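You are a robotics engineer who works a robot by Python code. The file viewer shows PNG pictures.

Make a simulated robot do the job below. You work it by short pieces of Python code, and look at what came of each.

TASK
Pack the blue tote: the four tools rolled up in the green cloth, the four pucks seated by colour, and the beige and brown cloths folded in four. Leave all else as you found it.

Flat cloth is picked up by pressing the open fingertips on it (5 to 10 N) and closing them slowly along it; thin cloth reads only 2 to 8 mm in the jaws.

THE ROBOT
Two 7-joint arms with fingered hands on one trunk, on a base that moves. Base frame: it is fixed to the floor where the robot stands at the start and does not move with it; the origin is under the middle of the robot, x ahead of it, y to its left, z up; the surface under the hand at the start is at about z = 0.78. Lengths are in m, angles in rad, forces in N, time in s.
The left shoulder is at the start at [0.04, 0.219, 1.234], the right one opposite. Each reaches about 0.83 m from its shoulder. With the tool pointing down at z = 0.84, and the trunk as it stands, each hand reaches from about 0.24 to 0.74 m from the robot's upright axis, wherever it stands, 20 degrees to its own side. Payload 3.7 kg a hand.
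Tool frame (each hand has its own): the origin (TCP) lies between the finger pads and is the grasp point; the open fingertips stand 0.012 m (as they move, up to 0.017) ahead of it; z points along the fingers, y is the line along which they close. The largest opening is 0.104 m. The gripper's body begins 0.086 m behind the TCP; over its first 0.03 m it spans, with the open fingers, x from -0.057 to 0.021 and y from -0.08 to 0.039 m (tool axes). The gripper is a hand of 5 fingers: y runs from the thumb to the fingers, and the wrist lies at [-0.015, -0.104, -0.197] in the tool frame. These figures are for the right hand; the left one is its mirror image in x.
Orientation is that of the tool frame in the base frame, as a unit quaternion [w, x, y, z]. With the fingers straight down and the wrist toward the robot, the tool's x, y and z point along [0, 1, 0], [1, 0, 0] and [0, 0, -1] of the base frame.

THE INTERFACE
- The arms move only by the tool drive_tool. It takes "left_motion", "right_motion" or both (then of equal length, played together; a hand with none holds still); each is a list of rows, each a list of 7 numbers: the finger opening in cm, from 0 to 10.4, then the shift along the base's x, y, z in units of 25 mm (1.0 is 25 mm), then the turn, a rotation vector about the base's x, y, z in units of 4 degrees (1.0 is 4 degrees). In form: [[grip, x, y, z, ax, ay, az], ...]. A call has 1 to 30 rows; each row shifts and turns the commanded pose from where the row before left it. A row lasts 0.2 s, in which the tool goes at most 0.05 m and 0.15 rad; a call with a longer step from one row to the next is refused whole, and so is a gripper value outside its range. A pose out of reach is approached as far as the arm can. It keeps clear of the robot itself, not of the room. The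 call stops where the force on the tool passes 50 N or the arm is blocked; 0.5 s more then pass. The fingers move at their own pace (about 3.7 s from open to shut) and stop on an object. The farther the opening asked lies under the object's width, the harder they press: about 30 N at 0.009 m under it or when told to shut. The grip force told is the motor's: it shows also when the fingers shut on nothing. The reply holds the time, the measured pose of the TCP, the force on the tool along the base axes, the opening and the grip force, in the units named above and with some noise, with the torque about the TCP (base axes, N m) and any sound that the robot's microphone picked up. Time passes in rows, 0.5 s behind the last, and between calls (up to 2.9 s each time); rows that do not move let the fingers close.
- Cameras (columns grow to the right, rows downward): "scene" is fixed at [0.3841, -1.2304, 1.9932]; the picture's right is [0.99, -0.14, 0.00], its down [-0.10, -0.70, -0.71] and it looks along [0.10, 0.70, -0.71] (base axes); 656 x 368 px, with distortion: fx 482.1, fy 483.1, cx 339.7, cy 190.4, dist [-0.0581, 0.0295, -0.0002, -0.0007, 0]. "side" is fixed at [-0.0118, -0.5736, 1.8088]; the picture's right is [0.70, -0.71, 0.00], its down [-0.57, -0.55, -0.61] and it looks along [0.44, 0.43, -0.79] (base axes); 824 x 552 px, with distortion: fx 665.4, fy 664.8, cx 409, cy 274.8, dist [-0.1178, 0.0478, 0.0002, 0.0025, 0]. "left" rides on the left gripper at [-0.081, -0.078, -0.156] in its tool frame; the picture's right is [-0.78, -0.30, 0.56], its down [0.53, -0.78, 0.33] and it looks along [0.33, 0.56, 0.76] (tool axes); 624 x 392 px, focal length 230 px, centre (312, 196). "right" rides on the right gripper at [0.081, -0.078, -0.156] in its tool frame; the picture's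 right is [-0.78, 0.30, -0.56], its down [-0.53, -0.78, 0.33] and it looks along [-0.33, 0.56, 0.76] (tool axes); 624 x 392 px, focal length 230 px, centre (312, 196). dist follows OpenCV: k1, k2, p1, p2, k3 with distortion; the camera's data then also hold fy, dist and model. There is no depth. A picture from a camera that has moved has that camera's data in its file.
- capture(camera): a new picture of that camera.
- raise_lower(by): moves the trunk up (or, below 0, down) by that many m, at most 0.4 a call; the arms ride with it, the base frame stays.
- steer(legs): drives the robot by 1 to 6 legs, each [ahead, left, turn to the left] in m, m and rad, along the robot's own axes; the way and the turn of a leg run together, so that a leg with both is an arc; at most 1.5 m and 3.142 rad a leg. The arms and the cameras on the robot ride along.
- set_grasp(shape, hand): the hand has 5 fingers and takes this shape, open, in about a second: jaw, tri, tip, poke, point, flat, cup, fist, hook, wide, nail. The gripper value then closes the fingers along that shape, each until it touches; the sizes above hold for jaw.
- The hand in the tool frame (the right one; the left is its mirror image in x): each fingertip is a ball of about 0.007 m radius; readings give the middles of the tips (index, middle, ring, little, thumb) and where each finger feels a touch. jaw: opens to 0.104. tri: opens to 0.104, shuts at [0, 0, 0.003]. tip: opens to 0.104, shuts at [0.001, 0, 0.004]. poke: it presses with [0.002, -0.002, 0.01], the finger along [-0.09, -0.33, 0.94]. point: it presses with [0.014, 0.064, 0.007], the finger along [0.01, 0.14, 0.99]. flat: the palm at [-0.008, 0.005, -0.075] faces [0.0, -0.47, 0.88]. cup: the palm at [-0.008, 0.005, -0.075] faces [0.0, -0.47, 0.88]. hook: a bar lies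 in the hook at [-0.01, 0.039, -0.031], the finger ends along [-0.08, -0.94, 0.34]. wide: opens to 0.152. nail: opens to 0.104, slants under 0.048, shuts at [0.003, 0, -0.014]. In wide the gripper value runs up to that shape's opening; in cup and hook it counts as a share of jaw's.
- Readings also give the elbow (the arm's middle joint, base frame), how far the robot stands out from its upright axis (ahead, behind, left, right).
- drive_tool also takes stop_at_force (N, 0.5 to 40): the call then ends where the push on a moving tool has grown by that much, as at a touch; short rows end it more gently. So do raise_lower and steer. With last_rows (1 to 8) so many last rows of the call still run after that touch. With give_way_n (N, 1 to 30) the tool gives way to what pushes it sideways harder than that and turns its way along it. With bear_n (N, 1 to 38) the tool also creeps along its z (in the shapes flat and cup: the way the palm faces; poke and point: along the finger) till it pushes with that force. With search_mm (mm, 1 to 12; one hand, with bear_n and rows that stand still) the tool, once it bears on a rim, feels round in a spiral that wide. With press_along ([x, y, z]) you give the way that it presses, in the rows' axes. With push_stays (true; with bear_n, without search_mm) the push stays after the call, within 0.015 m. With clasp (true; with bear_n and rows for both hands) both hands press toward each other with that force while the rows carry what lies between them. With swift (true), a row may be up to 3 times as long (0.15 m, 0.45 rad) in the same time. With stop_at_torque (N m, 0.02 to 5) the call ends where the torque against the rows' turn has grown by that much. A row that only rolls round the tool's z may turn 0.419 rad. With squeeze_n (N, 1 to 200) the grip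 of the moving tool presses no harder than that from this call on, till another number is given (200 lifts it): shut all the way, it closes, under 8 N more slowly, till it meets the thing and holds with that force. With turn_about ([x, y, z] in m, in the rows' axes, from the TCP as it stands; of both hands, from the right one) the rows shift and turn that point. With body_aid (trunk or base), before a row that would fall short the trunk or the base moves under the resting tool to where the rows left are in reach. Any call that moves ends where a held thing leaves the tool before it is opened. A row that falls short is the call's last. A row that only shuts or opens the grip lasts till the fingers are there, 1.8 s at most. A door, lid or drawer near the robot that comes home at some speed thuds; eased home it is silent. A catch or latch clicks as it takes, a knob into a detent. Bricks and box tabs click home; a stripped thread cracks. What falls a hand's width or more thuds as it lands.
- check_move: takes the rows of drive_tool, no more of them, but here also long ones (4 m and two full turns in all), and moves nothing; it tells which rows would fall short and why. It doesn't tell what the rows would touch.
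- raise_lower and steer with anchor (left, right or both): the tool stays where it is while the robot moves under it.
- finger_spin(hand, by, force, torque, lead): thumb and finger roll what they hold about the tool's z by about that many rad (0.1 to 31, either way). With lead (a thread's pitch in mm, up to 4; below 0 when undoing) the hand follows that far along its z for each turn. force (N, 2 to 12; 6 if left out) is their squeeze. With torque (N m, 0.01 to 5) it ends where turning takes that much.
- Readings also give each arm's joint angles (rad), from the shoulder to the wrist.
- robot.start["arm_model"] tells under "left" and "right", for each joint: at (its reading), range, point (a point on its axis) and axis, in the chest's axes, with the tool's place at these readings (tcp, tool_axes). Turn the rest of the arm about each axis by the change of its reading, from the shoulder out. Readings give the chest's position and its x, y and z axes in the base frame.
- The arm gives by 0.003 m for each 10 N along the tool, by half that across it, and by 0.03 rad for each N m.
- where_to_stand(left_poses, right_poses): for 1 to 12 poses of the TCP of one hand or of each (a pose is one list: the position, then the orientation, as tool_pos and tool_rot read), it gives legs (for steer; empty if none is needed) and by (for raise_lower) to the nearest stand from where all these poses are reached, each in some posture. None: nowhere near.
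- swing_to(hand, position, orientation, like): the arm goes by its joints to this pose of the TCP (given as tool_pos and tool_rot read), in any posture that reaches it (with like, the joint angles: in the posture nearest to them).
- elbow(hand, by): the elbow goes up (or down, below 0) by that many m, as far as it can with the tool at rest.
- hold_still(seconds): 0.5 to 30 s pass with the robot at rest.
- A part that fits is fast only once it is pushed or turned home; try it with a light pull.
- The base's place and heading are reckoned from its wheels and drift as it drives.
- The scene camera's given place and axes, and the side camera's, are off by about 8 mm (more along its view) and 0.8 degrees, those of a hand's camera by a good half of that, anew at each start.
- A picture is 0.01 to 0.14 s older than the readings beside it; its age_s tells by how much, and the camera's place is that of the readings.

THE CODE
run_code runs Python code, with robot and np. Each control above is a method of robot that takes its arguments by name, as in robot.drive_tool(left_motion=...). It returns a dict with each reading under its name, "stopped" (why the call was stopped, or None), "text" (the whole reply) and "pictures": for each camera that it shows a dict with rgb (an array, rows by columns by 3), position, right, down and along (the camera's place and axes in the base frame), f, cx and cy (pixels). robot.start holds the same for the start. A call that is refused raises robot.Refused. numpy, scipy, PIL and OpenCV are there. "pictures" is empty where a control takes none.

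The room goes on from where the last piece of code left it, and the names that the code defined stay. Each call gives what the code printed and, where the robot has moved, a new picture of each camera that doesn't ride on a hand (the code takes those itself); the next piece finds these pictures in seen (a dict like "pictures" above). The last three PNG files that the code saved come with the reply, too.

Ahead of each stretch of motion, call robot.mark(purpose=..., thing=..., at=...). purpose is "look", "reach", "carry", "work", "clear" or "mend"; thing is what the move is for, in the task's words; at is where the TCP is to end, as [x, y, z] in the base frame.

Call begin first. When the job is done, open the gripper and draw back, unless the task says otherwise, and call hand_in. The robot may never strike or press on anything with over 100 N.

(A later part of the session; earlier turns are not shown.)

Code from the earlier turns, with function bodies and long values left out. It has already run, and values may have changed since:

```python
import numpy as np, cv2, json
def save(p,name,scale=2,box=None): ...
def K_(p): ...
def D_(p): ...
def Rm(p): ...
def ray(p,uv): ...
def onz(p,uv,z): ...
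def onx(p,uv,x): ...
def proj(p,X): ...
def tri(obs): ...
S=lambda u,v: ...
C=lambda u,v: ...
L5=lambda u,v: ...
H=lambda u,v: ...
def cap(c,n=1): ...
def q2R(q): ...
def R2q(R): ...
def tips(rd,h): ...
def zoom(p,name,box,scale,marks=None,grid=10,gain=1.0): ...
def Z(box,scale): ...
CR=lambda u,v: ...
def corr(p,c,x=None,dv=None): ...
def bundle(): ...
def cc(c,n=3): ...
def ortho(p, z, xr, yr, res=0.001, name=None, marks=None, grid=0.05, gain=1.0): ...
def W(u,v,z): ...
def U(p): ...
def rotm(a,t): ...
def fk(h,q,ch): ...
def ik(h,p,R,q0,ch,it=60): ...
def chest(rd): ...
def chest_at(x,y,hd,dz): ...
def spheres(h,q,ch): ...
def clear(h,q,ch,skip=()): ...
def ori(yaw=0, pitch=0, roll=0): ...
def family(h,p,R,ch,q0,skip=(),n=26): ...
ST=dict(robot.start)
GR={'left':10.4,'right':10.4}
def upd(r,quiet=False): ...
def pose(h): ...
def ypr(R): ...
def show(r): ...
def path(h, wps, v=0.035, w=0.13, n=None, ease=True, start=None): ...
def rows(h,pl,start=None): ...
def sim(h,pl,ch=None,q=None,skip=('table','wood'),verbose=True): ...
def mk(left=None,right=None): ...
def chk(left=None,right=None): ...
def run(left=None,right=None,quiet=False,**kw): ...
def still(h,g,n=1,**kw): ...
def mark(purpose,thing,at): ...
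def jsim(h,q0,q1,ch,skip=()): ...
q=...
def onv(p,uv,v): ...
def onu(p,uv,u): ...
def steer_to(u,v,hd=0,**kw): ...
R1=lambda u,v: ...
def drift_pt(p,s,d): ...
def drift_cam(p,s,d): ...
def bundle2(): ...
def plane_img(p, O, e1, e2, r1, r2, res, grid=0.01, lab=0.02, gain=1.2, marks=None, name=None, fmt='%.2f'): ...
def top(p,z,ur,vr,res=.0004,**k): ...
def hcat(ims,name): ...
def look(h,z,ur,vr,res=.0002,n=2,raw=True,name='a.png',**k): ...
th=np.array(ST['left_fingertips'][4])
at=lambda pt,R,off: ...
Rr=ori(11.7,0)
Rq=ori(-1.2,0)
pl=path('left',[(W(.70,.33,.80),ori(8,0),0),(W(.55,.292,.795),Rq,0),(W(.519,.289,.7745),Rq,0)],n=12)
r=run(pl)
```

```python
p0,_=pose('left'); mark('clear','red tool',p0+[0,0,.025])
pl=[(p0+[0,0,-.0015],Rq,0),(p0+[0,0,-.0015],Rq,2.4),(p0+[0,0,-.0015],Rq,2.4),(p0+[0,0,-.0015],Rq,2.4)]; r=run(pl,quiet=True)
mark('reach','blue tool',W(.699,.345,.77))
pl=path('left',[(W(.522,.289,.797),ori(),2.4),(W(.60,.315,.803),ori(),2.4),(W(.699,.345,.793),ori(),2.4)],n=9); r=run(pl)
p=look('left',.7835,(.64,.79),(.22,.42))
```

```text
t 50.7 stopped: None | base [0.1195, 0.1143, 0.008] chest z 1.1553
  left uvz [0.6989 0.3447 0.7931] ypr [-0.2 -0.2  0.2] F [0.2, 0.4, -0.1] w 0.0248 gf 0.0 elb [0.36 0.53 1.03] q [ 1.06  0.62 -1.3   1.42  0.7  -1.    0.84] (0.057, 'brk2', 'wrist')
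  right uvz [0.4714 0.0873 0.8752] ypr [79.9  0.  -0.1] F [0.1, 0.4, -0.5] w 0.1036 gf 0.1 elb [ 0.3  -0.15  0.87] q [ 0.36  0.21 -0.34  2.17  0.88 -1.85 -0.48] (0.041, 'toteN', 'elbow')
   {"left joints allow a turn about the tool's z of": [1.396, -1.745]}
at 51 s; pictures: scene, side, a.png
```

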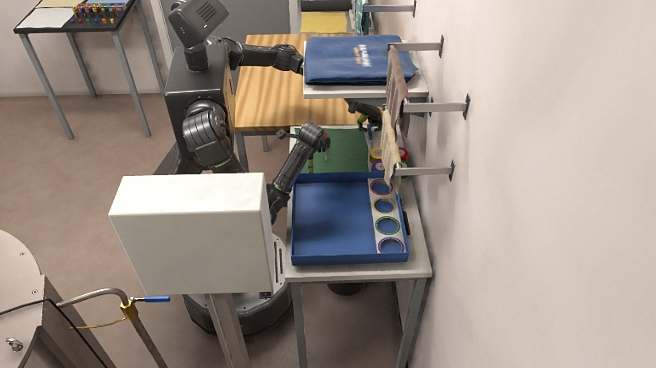

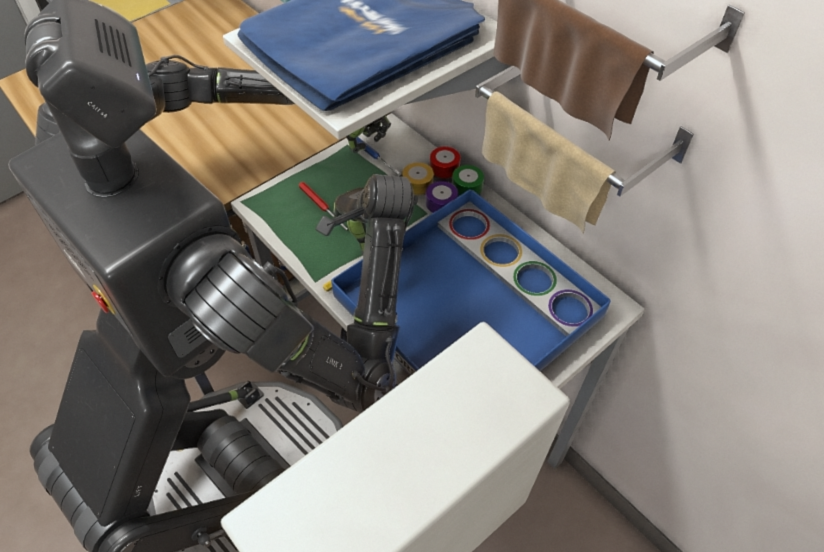

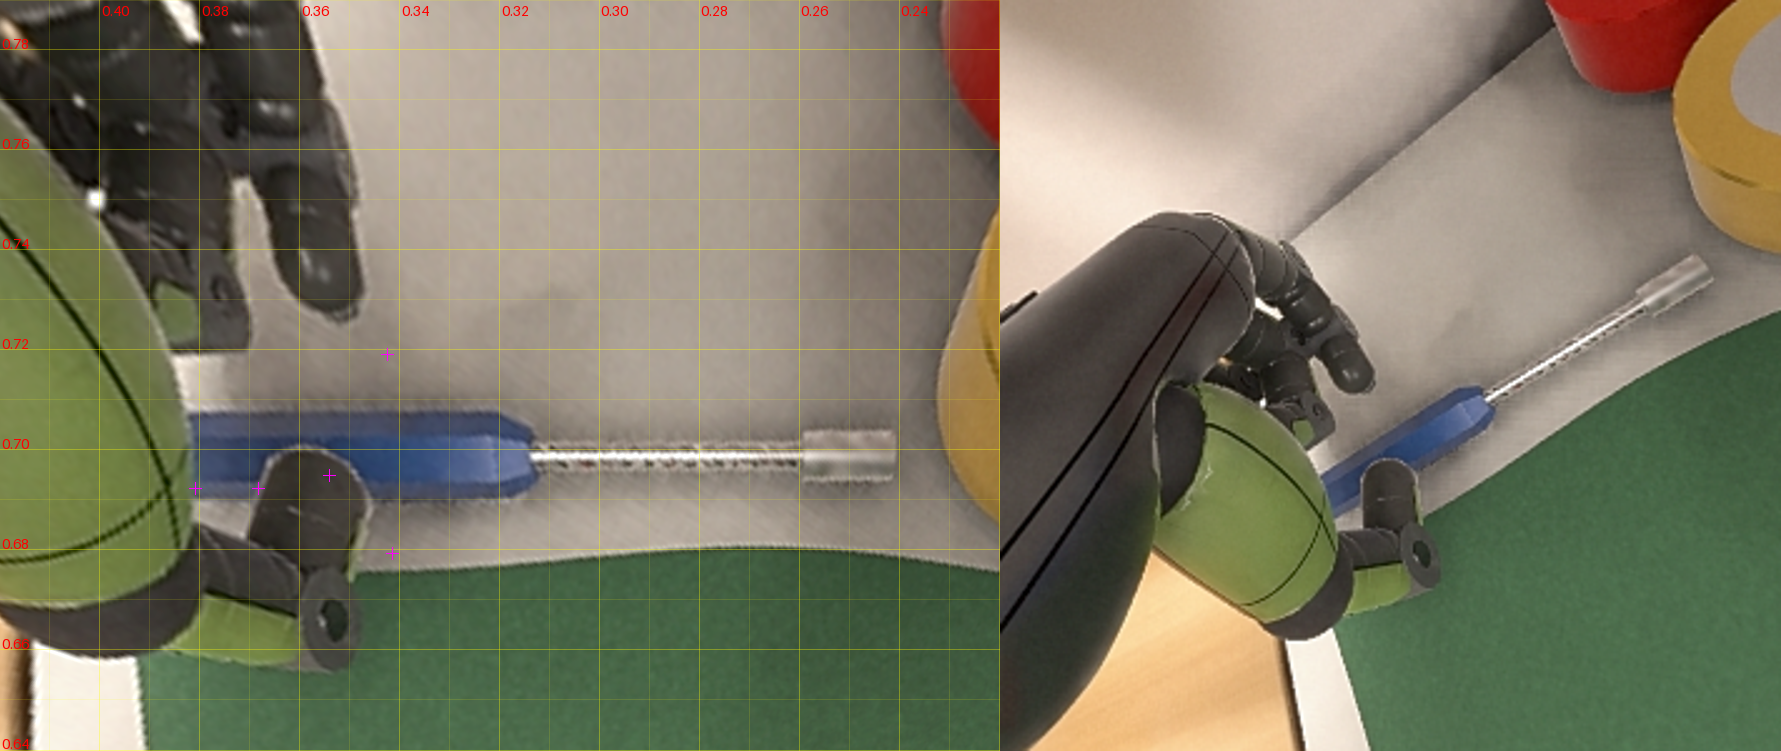

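```python
def nailpick(h,pt,R,g=2.4,z0=.7725):
    pl=path(h,[(W(pt[0],pt[1],z0),R,g)],n=3,ease=False); r=run(**{h:pl},quiet=True,stop_at_force=4); print(r['stopped'])
    r=robot.drive_tool(**{h+'_motion':[[g,0,0,0,0,0,0]]*3+[[0,0,0,0,0,0,0]]},bear_n=3,squeeze_n=5); GR[h]=0; upd(r); print(ST[h+'_fingertips'])
nailpick('left',(.6998,.343),ori())
if ST['left_grip_width']>.008:
    mark('carry','blue tool',W(.502,.289,.785))
    r=upd(robot.drive_tool(left_motion=[[0,0,0,.32,0,0,0]]*3))
p=look('left',.8055,(.64,.79),(.22,.42))
```

```text
None
t 53.8 stopped: None | base [0.1195, 0.1143, 0.008] chest z 1.1554
  left uvz [0.6994 0.3429 0.7689] ypr [ 0.2  0.1 -0.2] F [0.9, 0.4, 3.0] w 0.0126 gf 5.1 elb [0.36 0.52 1.02] q [ 1.03  0.6  -1.32  1.37  0.67 -0.94  0.87] (0.082, 'brk2', 'wrist')
  right uvz [0.4714 0.0874 0.8752] ypr [79.9  0.  -0.1] F [0.0, 0.3, -0.5] w 0.1036 gf 0.0 elb [ 0.3  -0.15  0.87] q [ 0.36  0.21 -0.34  2.17  0.88 -1.85 -0.48] (0.041, 'toteN', 'elbow')
   {'left_mean force': [0.51, -0.01, 1.61], 'left_touch': [[-0.0053, 0.0097, -0.0118], None, None, None, [-0.0034, -0.0088, -0.0145]], 'right_mean force': [-0.02, 0.25, -0.43], "left joints allow a turn about the tool's z of": [1.396, -1.745]}
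[[-0.0044, 0.0121, -0.0139], [0.0087, -0.004, -0.0521], [0.0239, -0.0067, -0.059], [0.0356, -0.0083, -0.0651], [-0.0026, -0.0147, -0.0146]]
t 55.0 stopped: None | base [0.1195, 0.1143, 0.008] chest z 1.1554
  left uvz [0.6995 0.3426 0.7918] ypr [ 0.2  0.1 -0.2] F [0.3, 0.3, -0.3] w 0.0108 gf 5.1 elb [0.36 0.53 1.03] q [ 1.06  0.62 -1.31  1.42  0.7  -0.99  0.86] (0.058, 'brk2', 'wrist')
  right uvz [0.4716 0.0873 0.8751] ypr [79.9  0.  -0.1] F [0.1, 0.2, -0.4] w 0.1036 gf 0.1 elb [ 0.3  -0.15  0.87] q [ 0.36  0.21 -0.34  2.17  0.88 -1.85 -0.48] (0.041, 'toteN', 'elbow')
   {'left_touch': [[-0.0031, 0.0073, -0.0143], None, None, None, [-0.0037, -0.0094, -0.0132]], "left joints allow a turn about the tool's z of": [1.396, -1.745]}
at 55 s; pictures: scene, side, a.png
```

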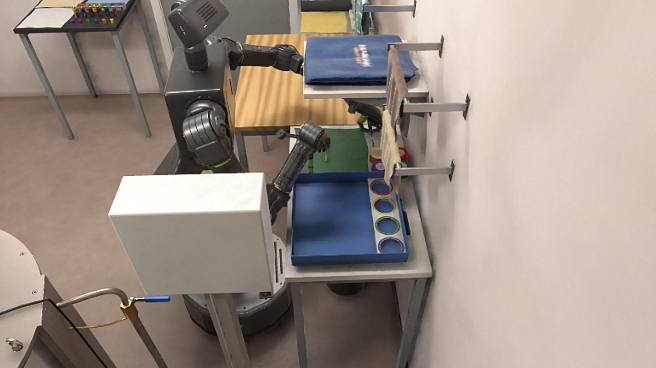

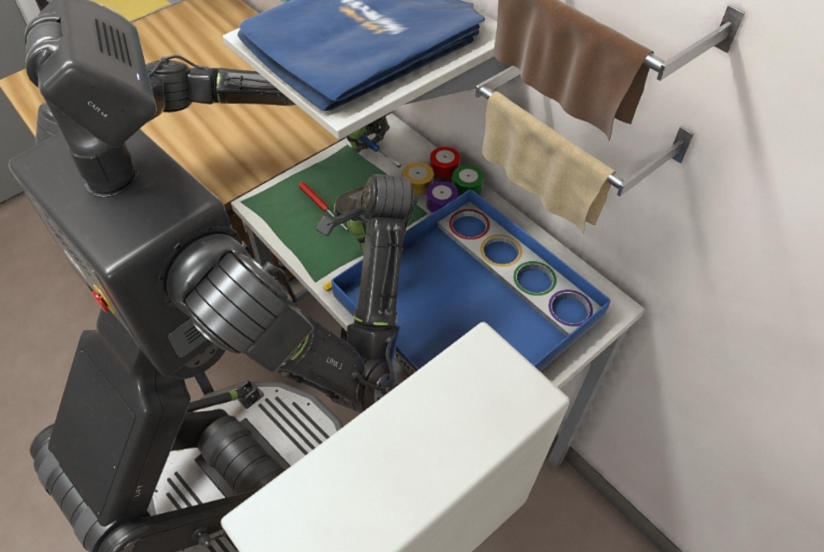

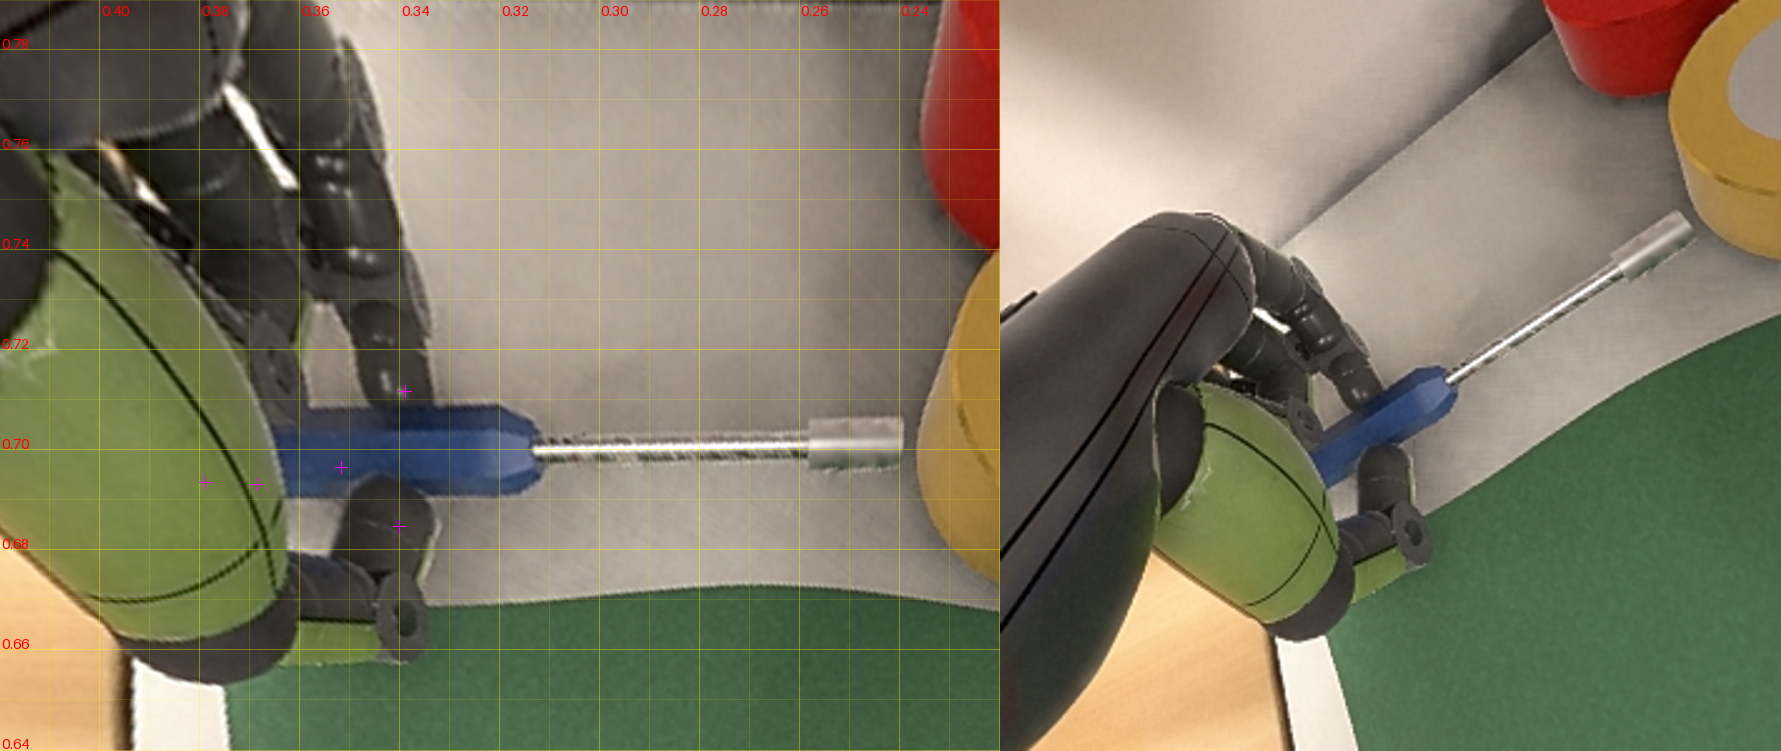

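```python
Rq=ori(-.7,0)
pl=path('left',[(W(.64,.32,.80),Rq,0),(W(.52,.289,.80),Rq,0),(W(.502,.287,.789),Rq,0)],n=10); r=run(pl)
p=look('left',.7855,(.44,.60),(.16,.38)); pr=cc('right',3); top(pr,.7855,(.38,.62),(.1,.42),.0003,name='b.png')
```

```text
t 57.5 stopped: None | base [0.1195, 0.1143, 0.008] chest z 1.1555
  left uvz [0.5023 0.2878 0.7885] ypr [-0.6  0.1  0.1] F [0.0, 0.0, -0.3] w 0.0108 gf 5.4 elb [0.29 0.58 1.01] q [ 0.84  0.83 -1.39  2.19  0.34 -1.35  1.31] (0.106, 'shelf', 'wrist')
  right uvz [0.4717 0.0874 0.8752] ypr [79.9  0.  -0.1] F [0.2, 0.2, -0.2] w 0.1036 gf 0.0 elb [ 0.3  -0.15  0.87] q [ 0.36  0.21 -0.34  2.17  0.88 -1.85 -0.48] (0.041, 'toteN', 'elbow')
   {'left_touch': [[-0.0026, 0.0065, -0.0143], None, None, None, [-0.0026, -0.0095, -0.0134]], "left joints allow a turn about the tool's z of": [4.189, -1.571]}
at 57 s; pictures: scene, side, a.png, b.png
```

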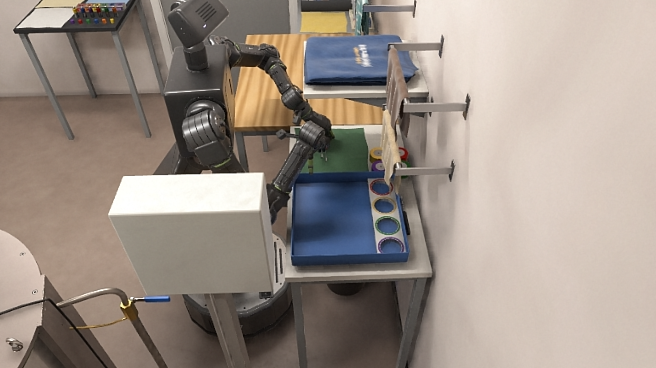

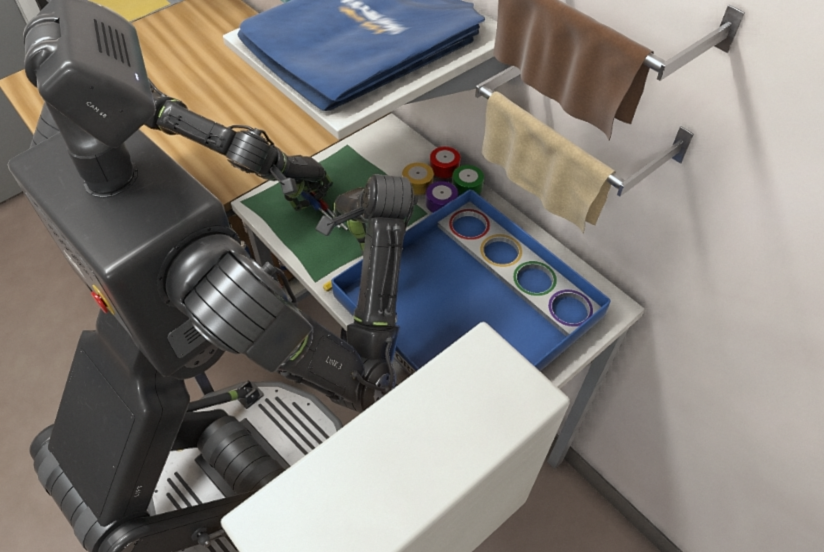

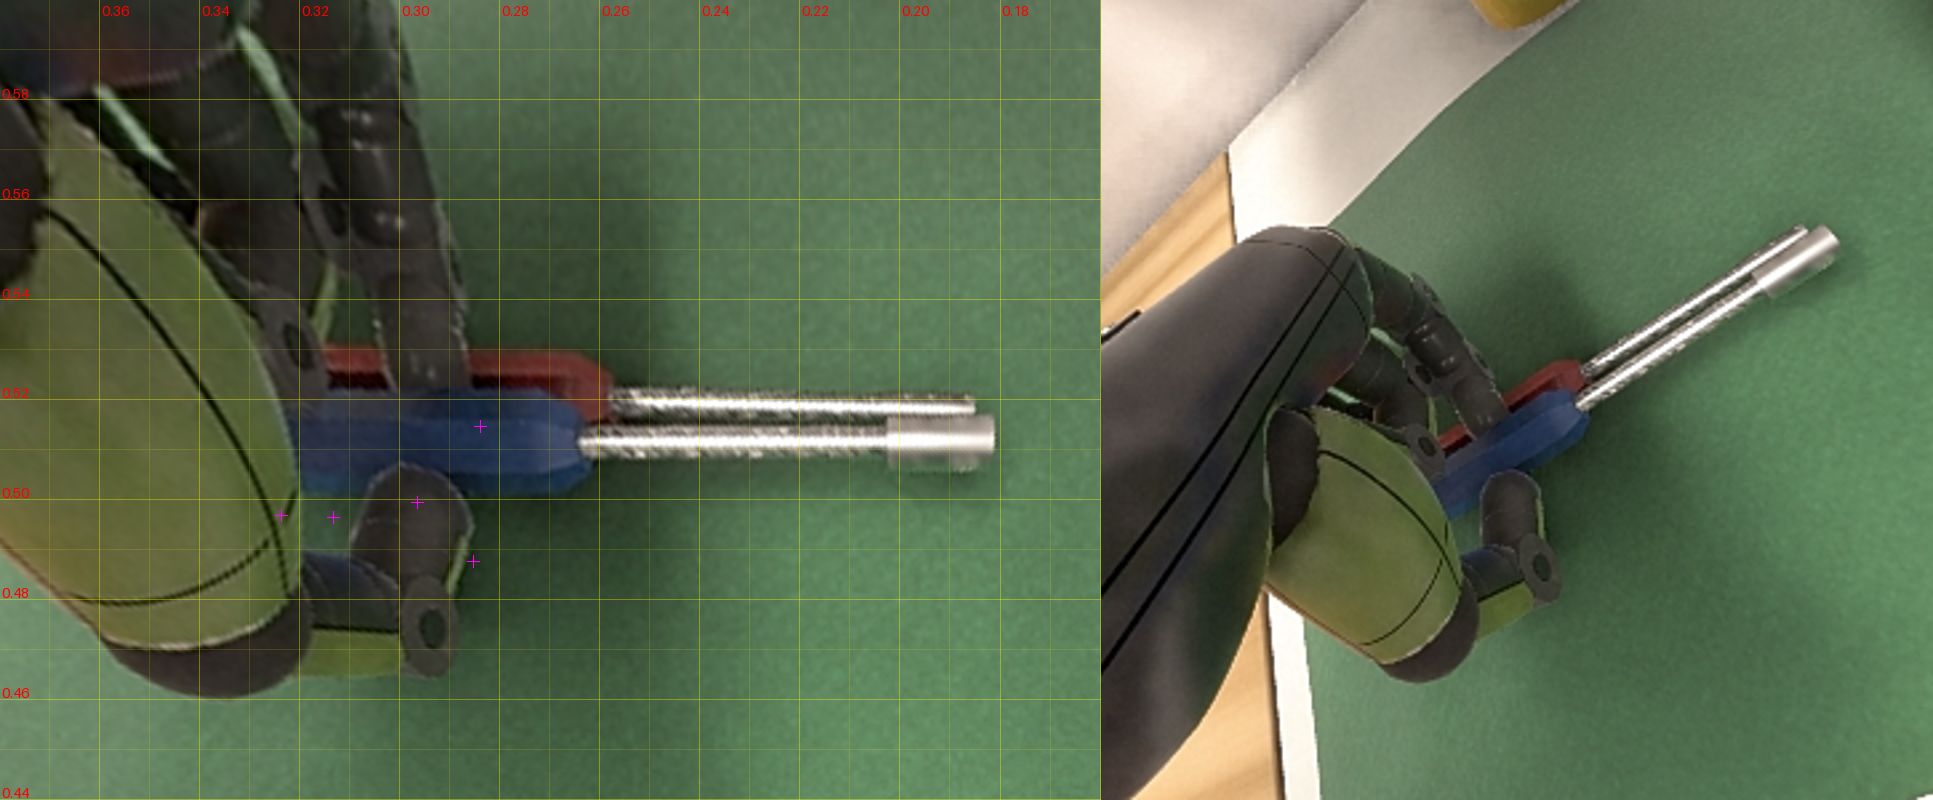

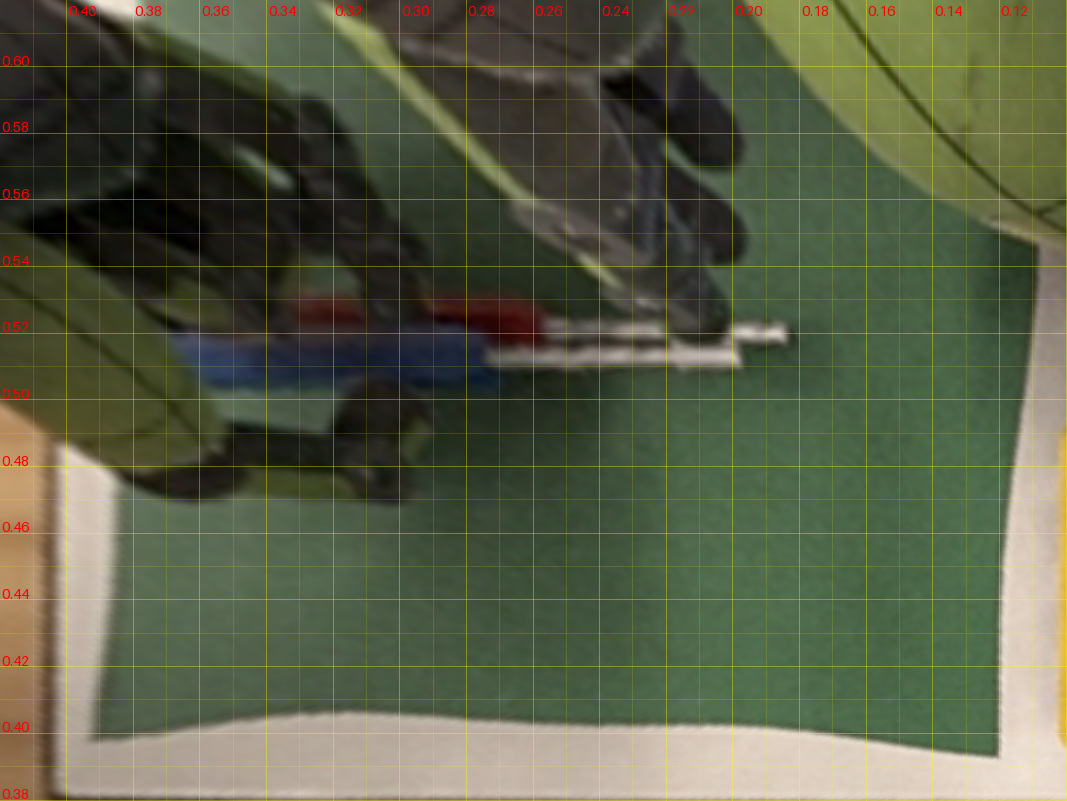

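```python
p0,_=pose('left'); p1=W(.5022,.2878,.7862)
pl=[(p1,Rq,0),(p1,Rq,2.4),(p1,Rq,2.4),(p1,Rq,2.4)]; r=run(pl,quiet=True)
mark('clear','blue tool',W(.45,.55,.87))
pl=path('left',[(W(.50,.295,.81),ori(),2.4),(W(.45,.55,.87),ori(),2.4)],n=9); sim('left',pl); r=run(pl,quiet=True)
mark('reach','yellow tool',W(.46,.155,.805))
r=upd(robot.set_grasp(shape='tri',hand='right')); print(ST['right_fingertips'])
pr=cc('right',3); top(pr,.7855,(.36,.62),(.04,.42),.0003,name='b.png')
Ry=ori(88,5); th=np.array(ST['right_fingertips'][4])
pl=path('right',[(at((.462,.096,.808),Ry,th),Ry,None)]); q=sim('right',pl)
pl2=path('right',[(at((.40,.098,.80),Ry,th),Ry,None),(W(.36,.098,.78),ori(88),None)],start=pl[-1][:2]); sim('right',pl2,q=q)
```

```text
sim left 9 rows worst (0.055, 'shelf', 'wrist', 4) ikerr 0.0001 elbow [0.09 0.66 1.18] q [ 0.87  1.72 -1.27  2.17  0.99 -0.64  0.69]
Traceback (most recent call last):
  File "code39", line 5, in <module>
    pl=path('left',[(W(.50,.295,.81),ori(),2.4),(W(.45,.55,.87),ori(),2.4)],n=9); sim('left',pl); r=run(pl,quiet=True)
                                                                                                    ~~~^^^^^^^^^^^^^^^
  File "code10", line 63, in run
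    m=mk(left,right); r=robot.drive_tool(**m,**kw)
                        ~~~~~~~~~~~~~~~~^^^^^^^^^^
Refused: row 7 steps farther than a row can; nothing moved
at 59 s; pictures: scene, side
```

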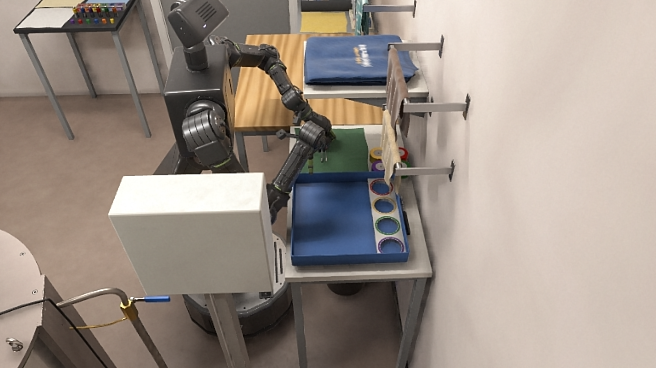

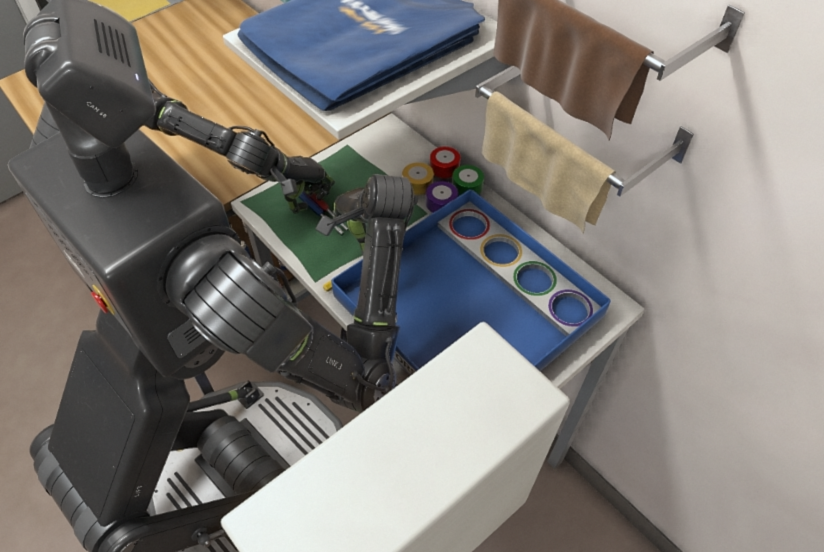

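```python
_path=path
def path(h,wps,n=None,**k):
    while True:
        pl=_path(h,wps,n=n,**k); rw=np.array(rows(h,pl,k.get('start')))
        if np.linalg.norm(rw[:,1:4],axis=1).max()*.025<.047 and np.radians(np.linalg.norm(rw[:,4:],axis=1).max()*4)<.142: return pl
        n=len(pl)+1
pl=path('left',[(W(.505,.295,.81),ori(),2.4),(W(.53,.55,.84),ori(),2.4)],n=9); sim('left',pl); r=run(pl,quiet=True)
mark('reach','yellow tool',W(.46,.155,.805))
r=upd(robot.set_grasp(shape='tri',hand='right')); print(ST['right_fingertips'])
pr=cc('right',3); top(pr,.7855,(.36,.62),(.04,.42),.0003,name='b.png')
Ry=ori(88,5); th=np.array(ST['right_fingertips'][4])
pl=path('right',[(at((.462,.096,.808),Ry,th),Ry,None)]); q=sim('right',pl)
pl2=path('right',[(at((.40,.098,.80),Ry,th),Ry,None),(W(.36,.098,.78),ori(88),None)],start=pl[-1][:2]); q=sim('right',pl2,q=q)
```

```text
sim left 11 rows worst (0.059, 'shelf', 'wrist', 5) ikerr 0.0001 elbow [0.16 0.66 1.12] q [ 0.95  1.44 -1.29  1.91  1.   -0.71  0.62]
t 63.7 stopped: None | base [0.1195, 0.1143, 0.008] chest z 1.1561
  left uvz [0.5293 0.5496 0.8395] ypr [ 0.  -0.1 -0.2] F [0.2, 0.0, -0.1] w 0.0236 gf 0.1 elb [0.16 0.66 1.13] q [ 0.92  1.44 -1.26  1.91  1.   -0.71  0.62] (0.131, 'shelf', 'cam')
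  right uvz [0.4715 0.0877 0.8752] ypr [79.9  0.  -0.1] F [0.1, 0.3, -0.4] w 0.1022 gf 0.0 elb [ 0.3  -0.15  0.87] q [ 0.35  0.21 -0.34  2.17  0.88 -1.85 -0.48] (0.042, 'toteN', 'elbow')
[[0.0074, 0.0577, 0.003], [-0.0092, 0.0593, 0.004], [-0.025, -0.0074, -0.0516], [-0.0363, -0.0094, -0.054], [0.0001, -0.0581, 0.0024]]
 sim right 4 rows worst (0.027, 'toteN', 'elbow', 3) ikerr 0.0000 elbow [ 0.27 -0.12  0.86] q [ 0.27  0.14 -0.46  1.98  0.84 -1.62 -0.7 ]
 sim right 5 rows worst (0.017, 'toteN', 'hand', 4) ikerr 0.0000 elbow [ 0.17 -0.18  0.85] q [-0.05  0.32 -0.49  2.3   0.73 -1.58 -0.67]
at 64 s; pictures: scene, side, b.png
```

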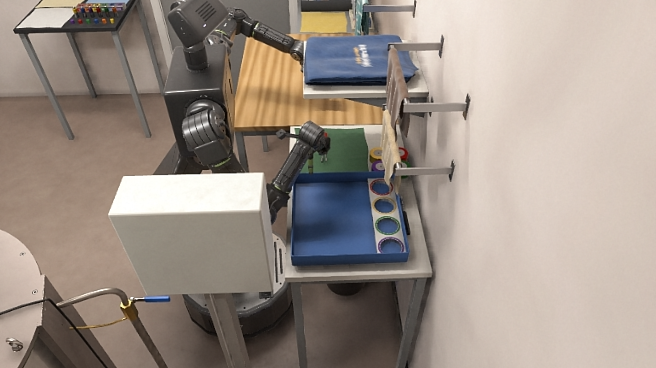

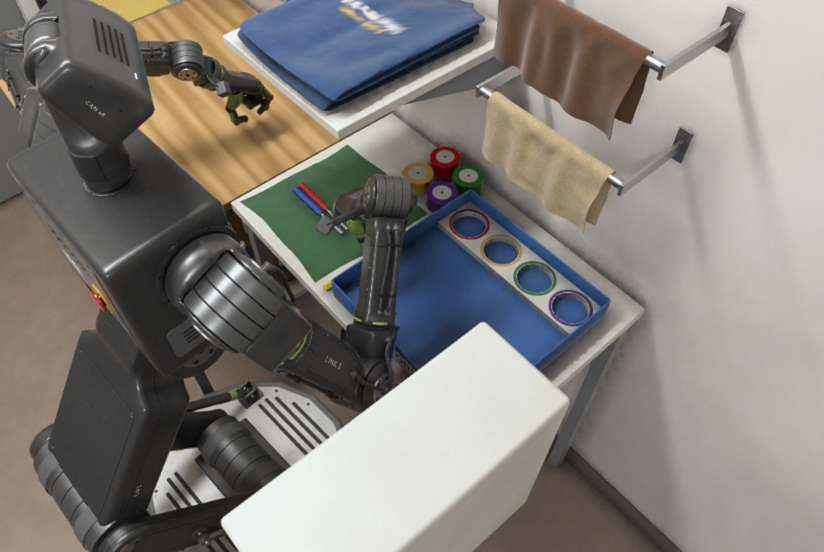

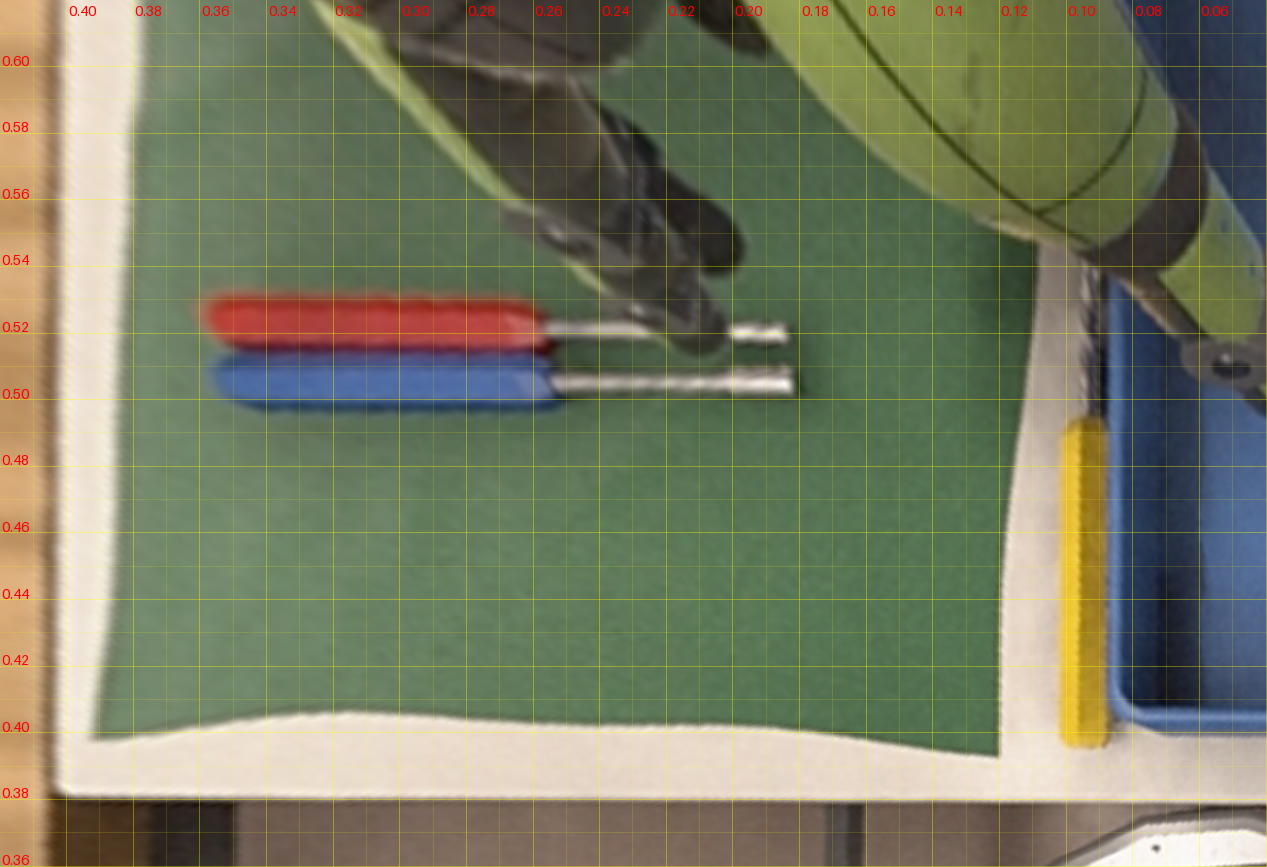

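```python
pl=path('right',[(at((.466,.098,.85),Ry,th),Ry,None),(at((.466,.098,.808),Ry,th),Ry,None)],n=6); chk(right=pl); r=run(right=pl,quiet=True)
p=look('right',.7903,(.38,.58),(.04,.20),res=.00025); print(U(tips(ST,'right')))
```

```text
sim right 6 rows worst (0.025, 'toteN', 'elbow', 5) ikerr 0.0002 elbow [ 0.27 -0.12  0.86] q [ 0.29  0.14 -0.47  1.97  0.84 -1.61 -0.7 ]
 check: ['every row is in reach']
[[0.4636 0.2132 0.8178]
 [0.4803 0.2142 0.817 ]
 [0.4932 0.1417 0.8699]
 [0.505  0.1402 0.8771]
 [0.4665 0.0955 0.8089]]
at 66 s; pictures: scene, side, a.png
```

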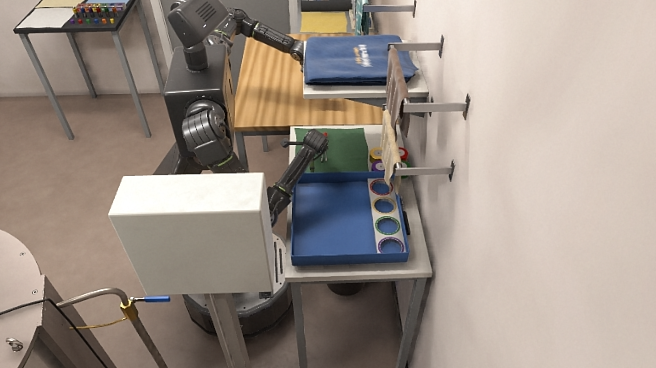

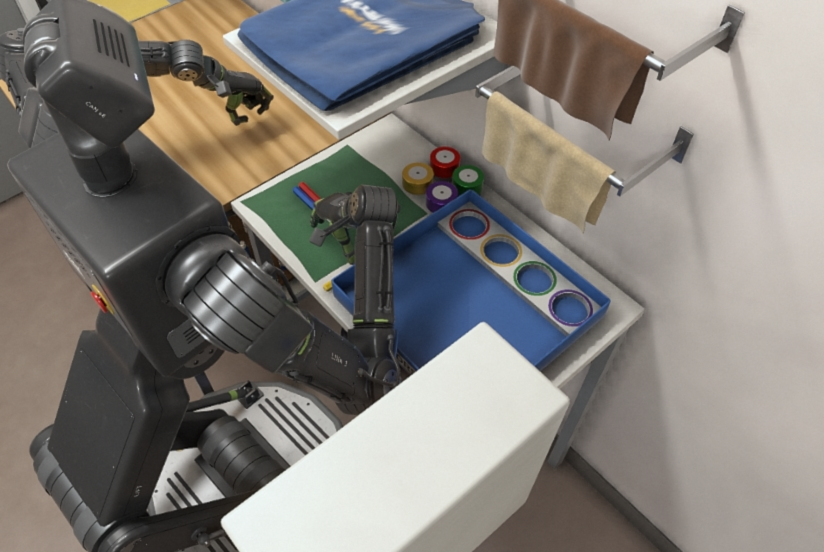

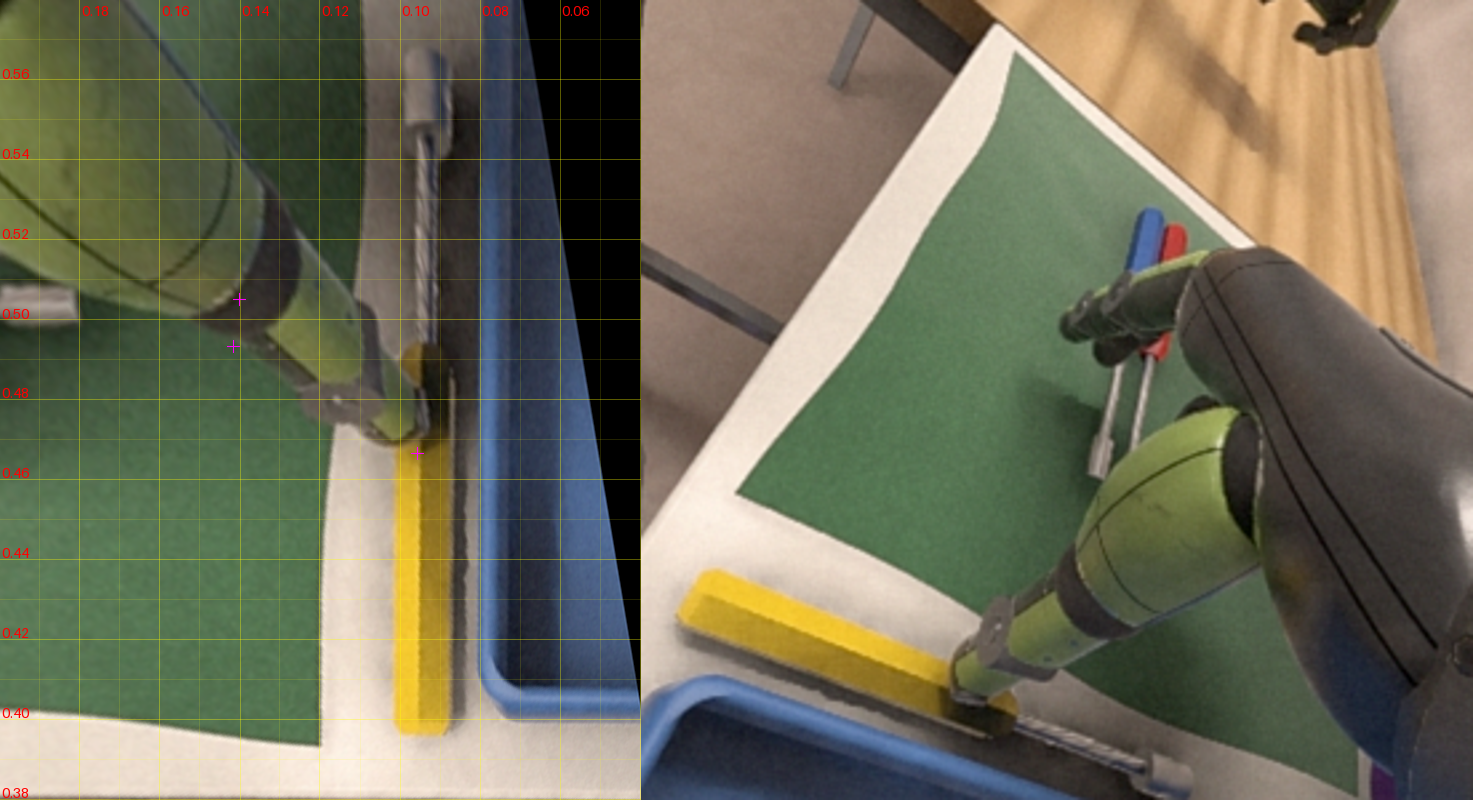

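```python
p0,_=pose('right'); mark('work','yellow tool (draw it out from beside the tote)',p0+W(-.062,.004,-.01))
pl=path('right',[(p0+W(0,.0015,-.014),Ry,None)],n=3,ease=False); r=run(right=pl,stop_at_force=2)
p0,_=pose('right')
pl=[(p0,Ry,10.4)]*2+path('right',[(p0+W(-.03,.001,0),Ry,None)],n=5,ease=False); r=run(right=pl,bear_n=3)
p=look('right',.7903,(.32,.58),(.04,.20),res=.0003); print(U(tips(ST,'right')))
```

```text
t 67.2 stopped: stopped in row 3 (right hand): the force on the tool changed by as much as was asked; the commanded pose now lies on the row's line, as far along as the tool got | base [0.1195, 0.1143, 0.008] chest z 1.155
  left uvz [0.5293 0.5495 0.8396] ypr [ 0.   0.  -0.2] F [-0.1, -0.1, 0.0] w 0.0236 gf 0.0 elb [0.16 0.66 1.13] q [ 0.92  1.44 -1.25  1.92  1.01 -0.71  0.62] (0.131, 'shelf', 'cam')
  right uvz [0.4689 0.1572 0.8074] ypr [87.9  4.9 -0.1] F [0.2, 0.6, 1.6] w 0.102 gf 0.1 elb [ 0.3  -0.16  0.87] q [ 0.36  0.27 -0.62  1.96  0.92 -1.46 -0.59] (0.024, 'toteN', 'elbow')
   {'right_touch': [None, None, None, None, [0.0, -0.0637, 0.0068]], "right joints allow a turn about the tool's z of": [1.396, -3.142], 'stopped in row 3 (right hand)': "the force on the tool changed by as much as was asked; the commanded pose now lies on the row's line, as far along as the tool got"}
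t 69.1 stopped: None | base [0.1195, 0.1143, 0.008] chest z 1.155
  left uvz [0.5292 0.5496 0.8396] ypr [ 0.   0.  -0.2] F [0.0, -0.1, 0.0] w 0.0236 gf 0.0 elb [0.16 0.66 1.13] q [ 0.92  1.44 -1.25  1.92  1.01 -0.71  0.62] (0.131, 'shelf', 'cam')
  right uvz [0.438  0.1575 0.8042] ypr [88.   5.1 -0.2] F [-0.1, 0.0, 0.2] w 0.098 gf 0.1 elb [ 0.28 -0.17  0.87] q [ 0.29  0.29 -0.64  2.06  0.88 -1.46 -0.55] (0.033, 'toteN', 'elbow')
   {"right joints allow a turn about the tool's z of": [1.396, -3.316]}
[[0.4327 0.2155 0.8063]
 [0.4493 0.2165 0.8055]
 [0.4624 0.1438 0.8581]
 [0.4742 0.1423 0.8652]
 [0.4341 0.0979 0.7997]]
at 69 s; pictures: scene, side, a.png
```

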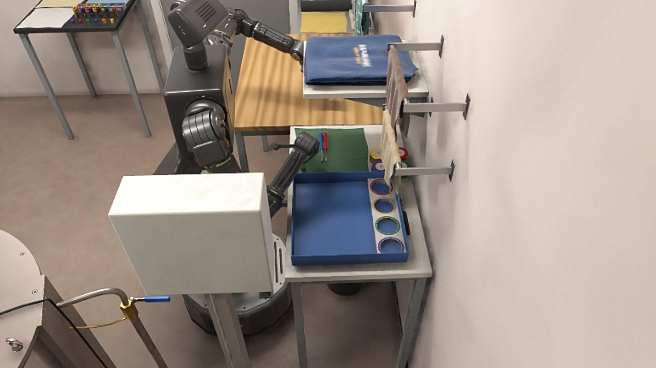

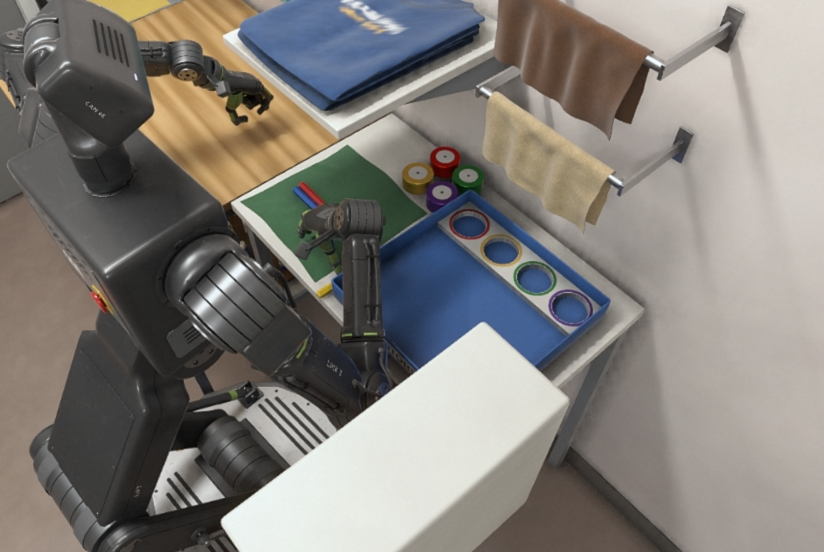

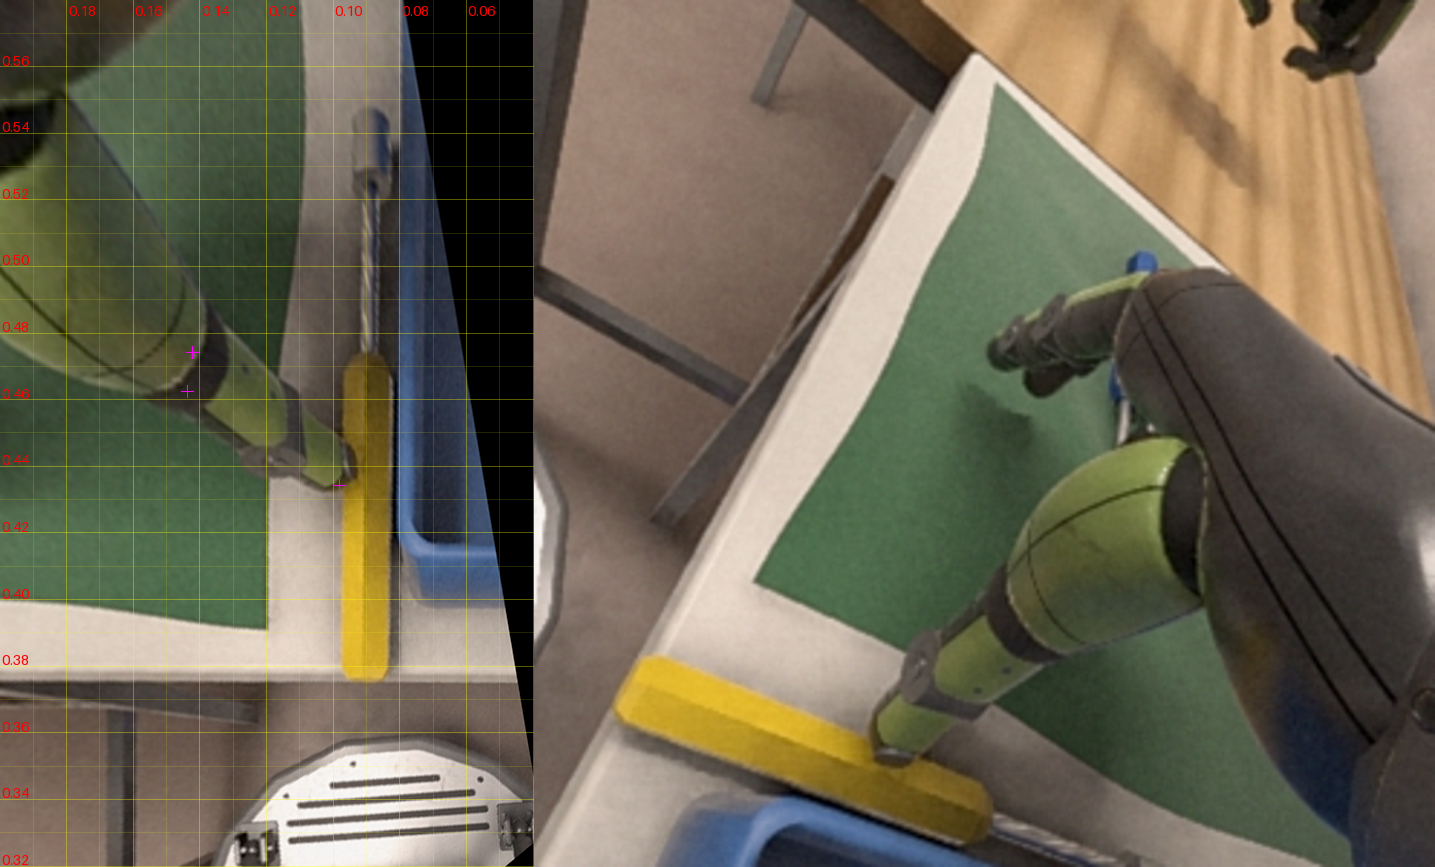

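```python
th=np.array([0,-.0581,.0024])
mark('mend','yellow tool',at((.433,.0925,.798),Ry,th))
pl=path('right',[(at((.445,.097,.808),Ry,th),Ry,None),(at((.487,.0915,.807),Ry,th),Ry,None)],n=4); r=run(right=pl,quiet=True)
pl=path('right',[(at((.487,.0915,.795),Ry,th),Ry,None)],n=3,ease=False); r=run(right=pl,stop_at_force=2)
p=look('right',.787,(.32,.58),(.04,.20),res=.0003); print(U(tips(ST,'right')))
```

```text
t 71.9 stopped: None | base [0.1195, 0.1143, 0.008] chest z 1.155
  left uvz [0.5293 0.5495 0.8395] ypr [ 0.   0.  -0.2] F [0.2, 0.1, 0.2] w 0.0236 gf 0.0 elb [0.16 0.66 1.13] q [ 0.92  1.44 -1.25  1.92  1.01 -0.71  0.62] (0.131, 'shelf', 'cam')
  right uvz [0.4888 0.1496 0.8026] ypr [88.2  5.   0.3] F [0.0, 0.0, 1.1] w 0.0972 gf 0.0 elb [ 0.31 -0.16  0.88] q [ 0.4   0.29 -0.6   1.88  0.97 -1.44 -0.64] (0.021, 'toteN', 'elbow')
   {'right_touch': [None, None, None, None, [-0.0006, -0.0638, 0.0075]], "right joints allow a turn about the tool's z of": [1.571, -2.967]}
[[0.4832 0.2075 0.8047]
 [0.4998 0.2087 0.8038]
 [0.5136 0.136  0.8563]
 [0.5255 0.1345 0.8633]
 [0.4869 0.0899 0.7966]]
at 72 s; pictures: scene, side, a.png
```

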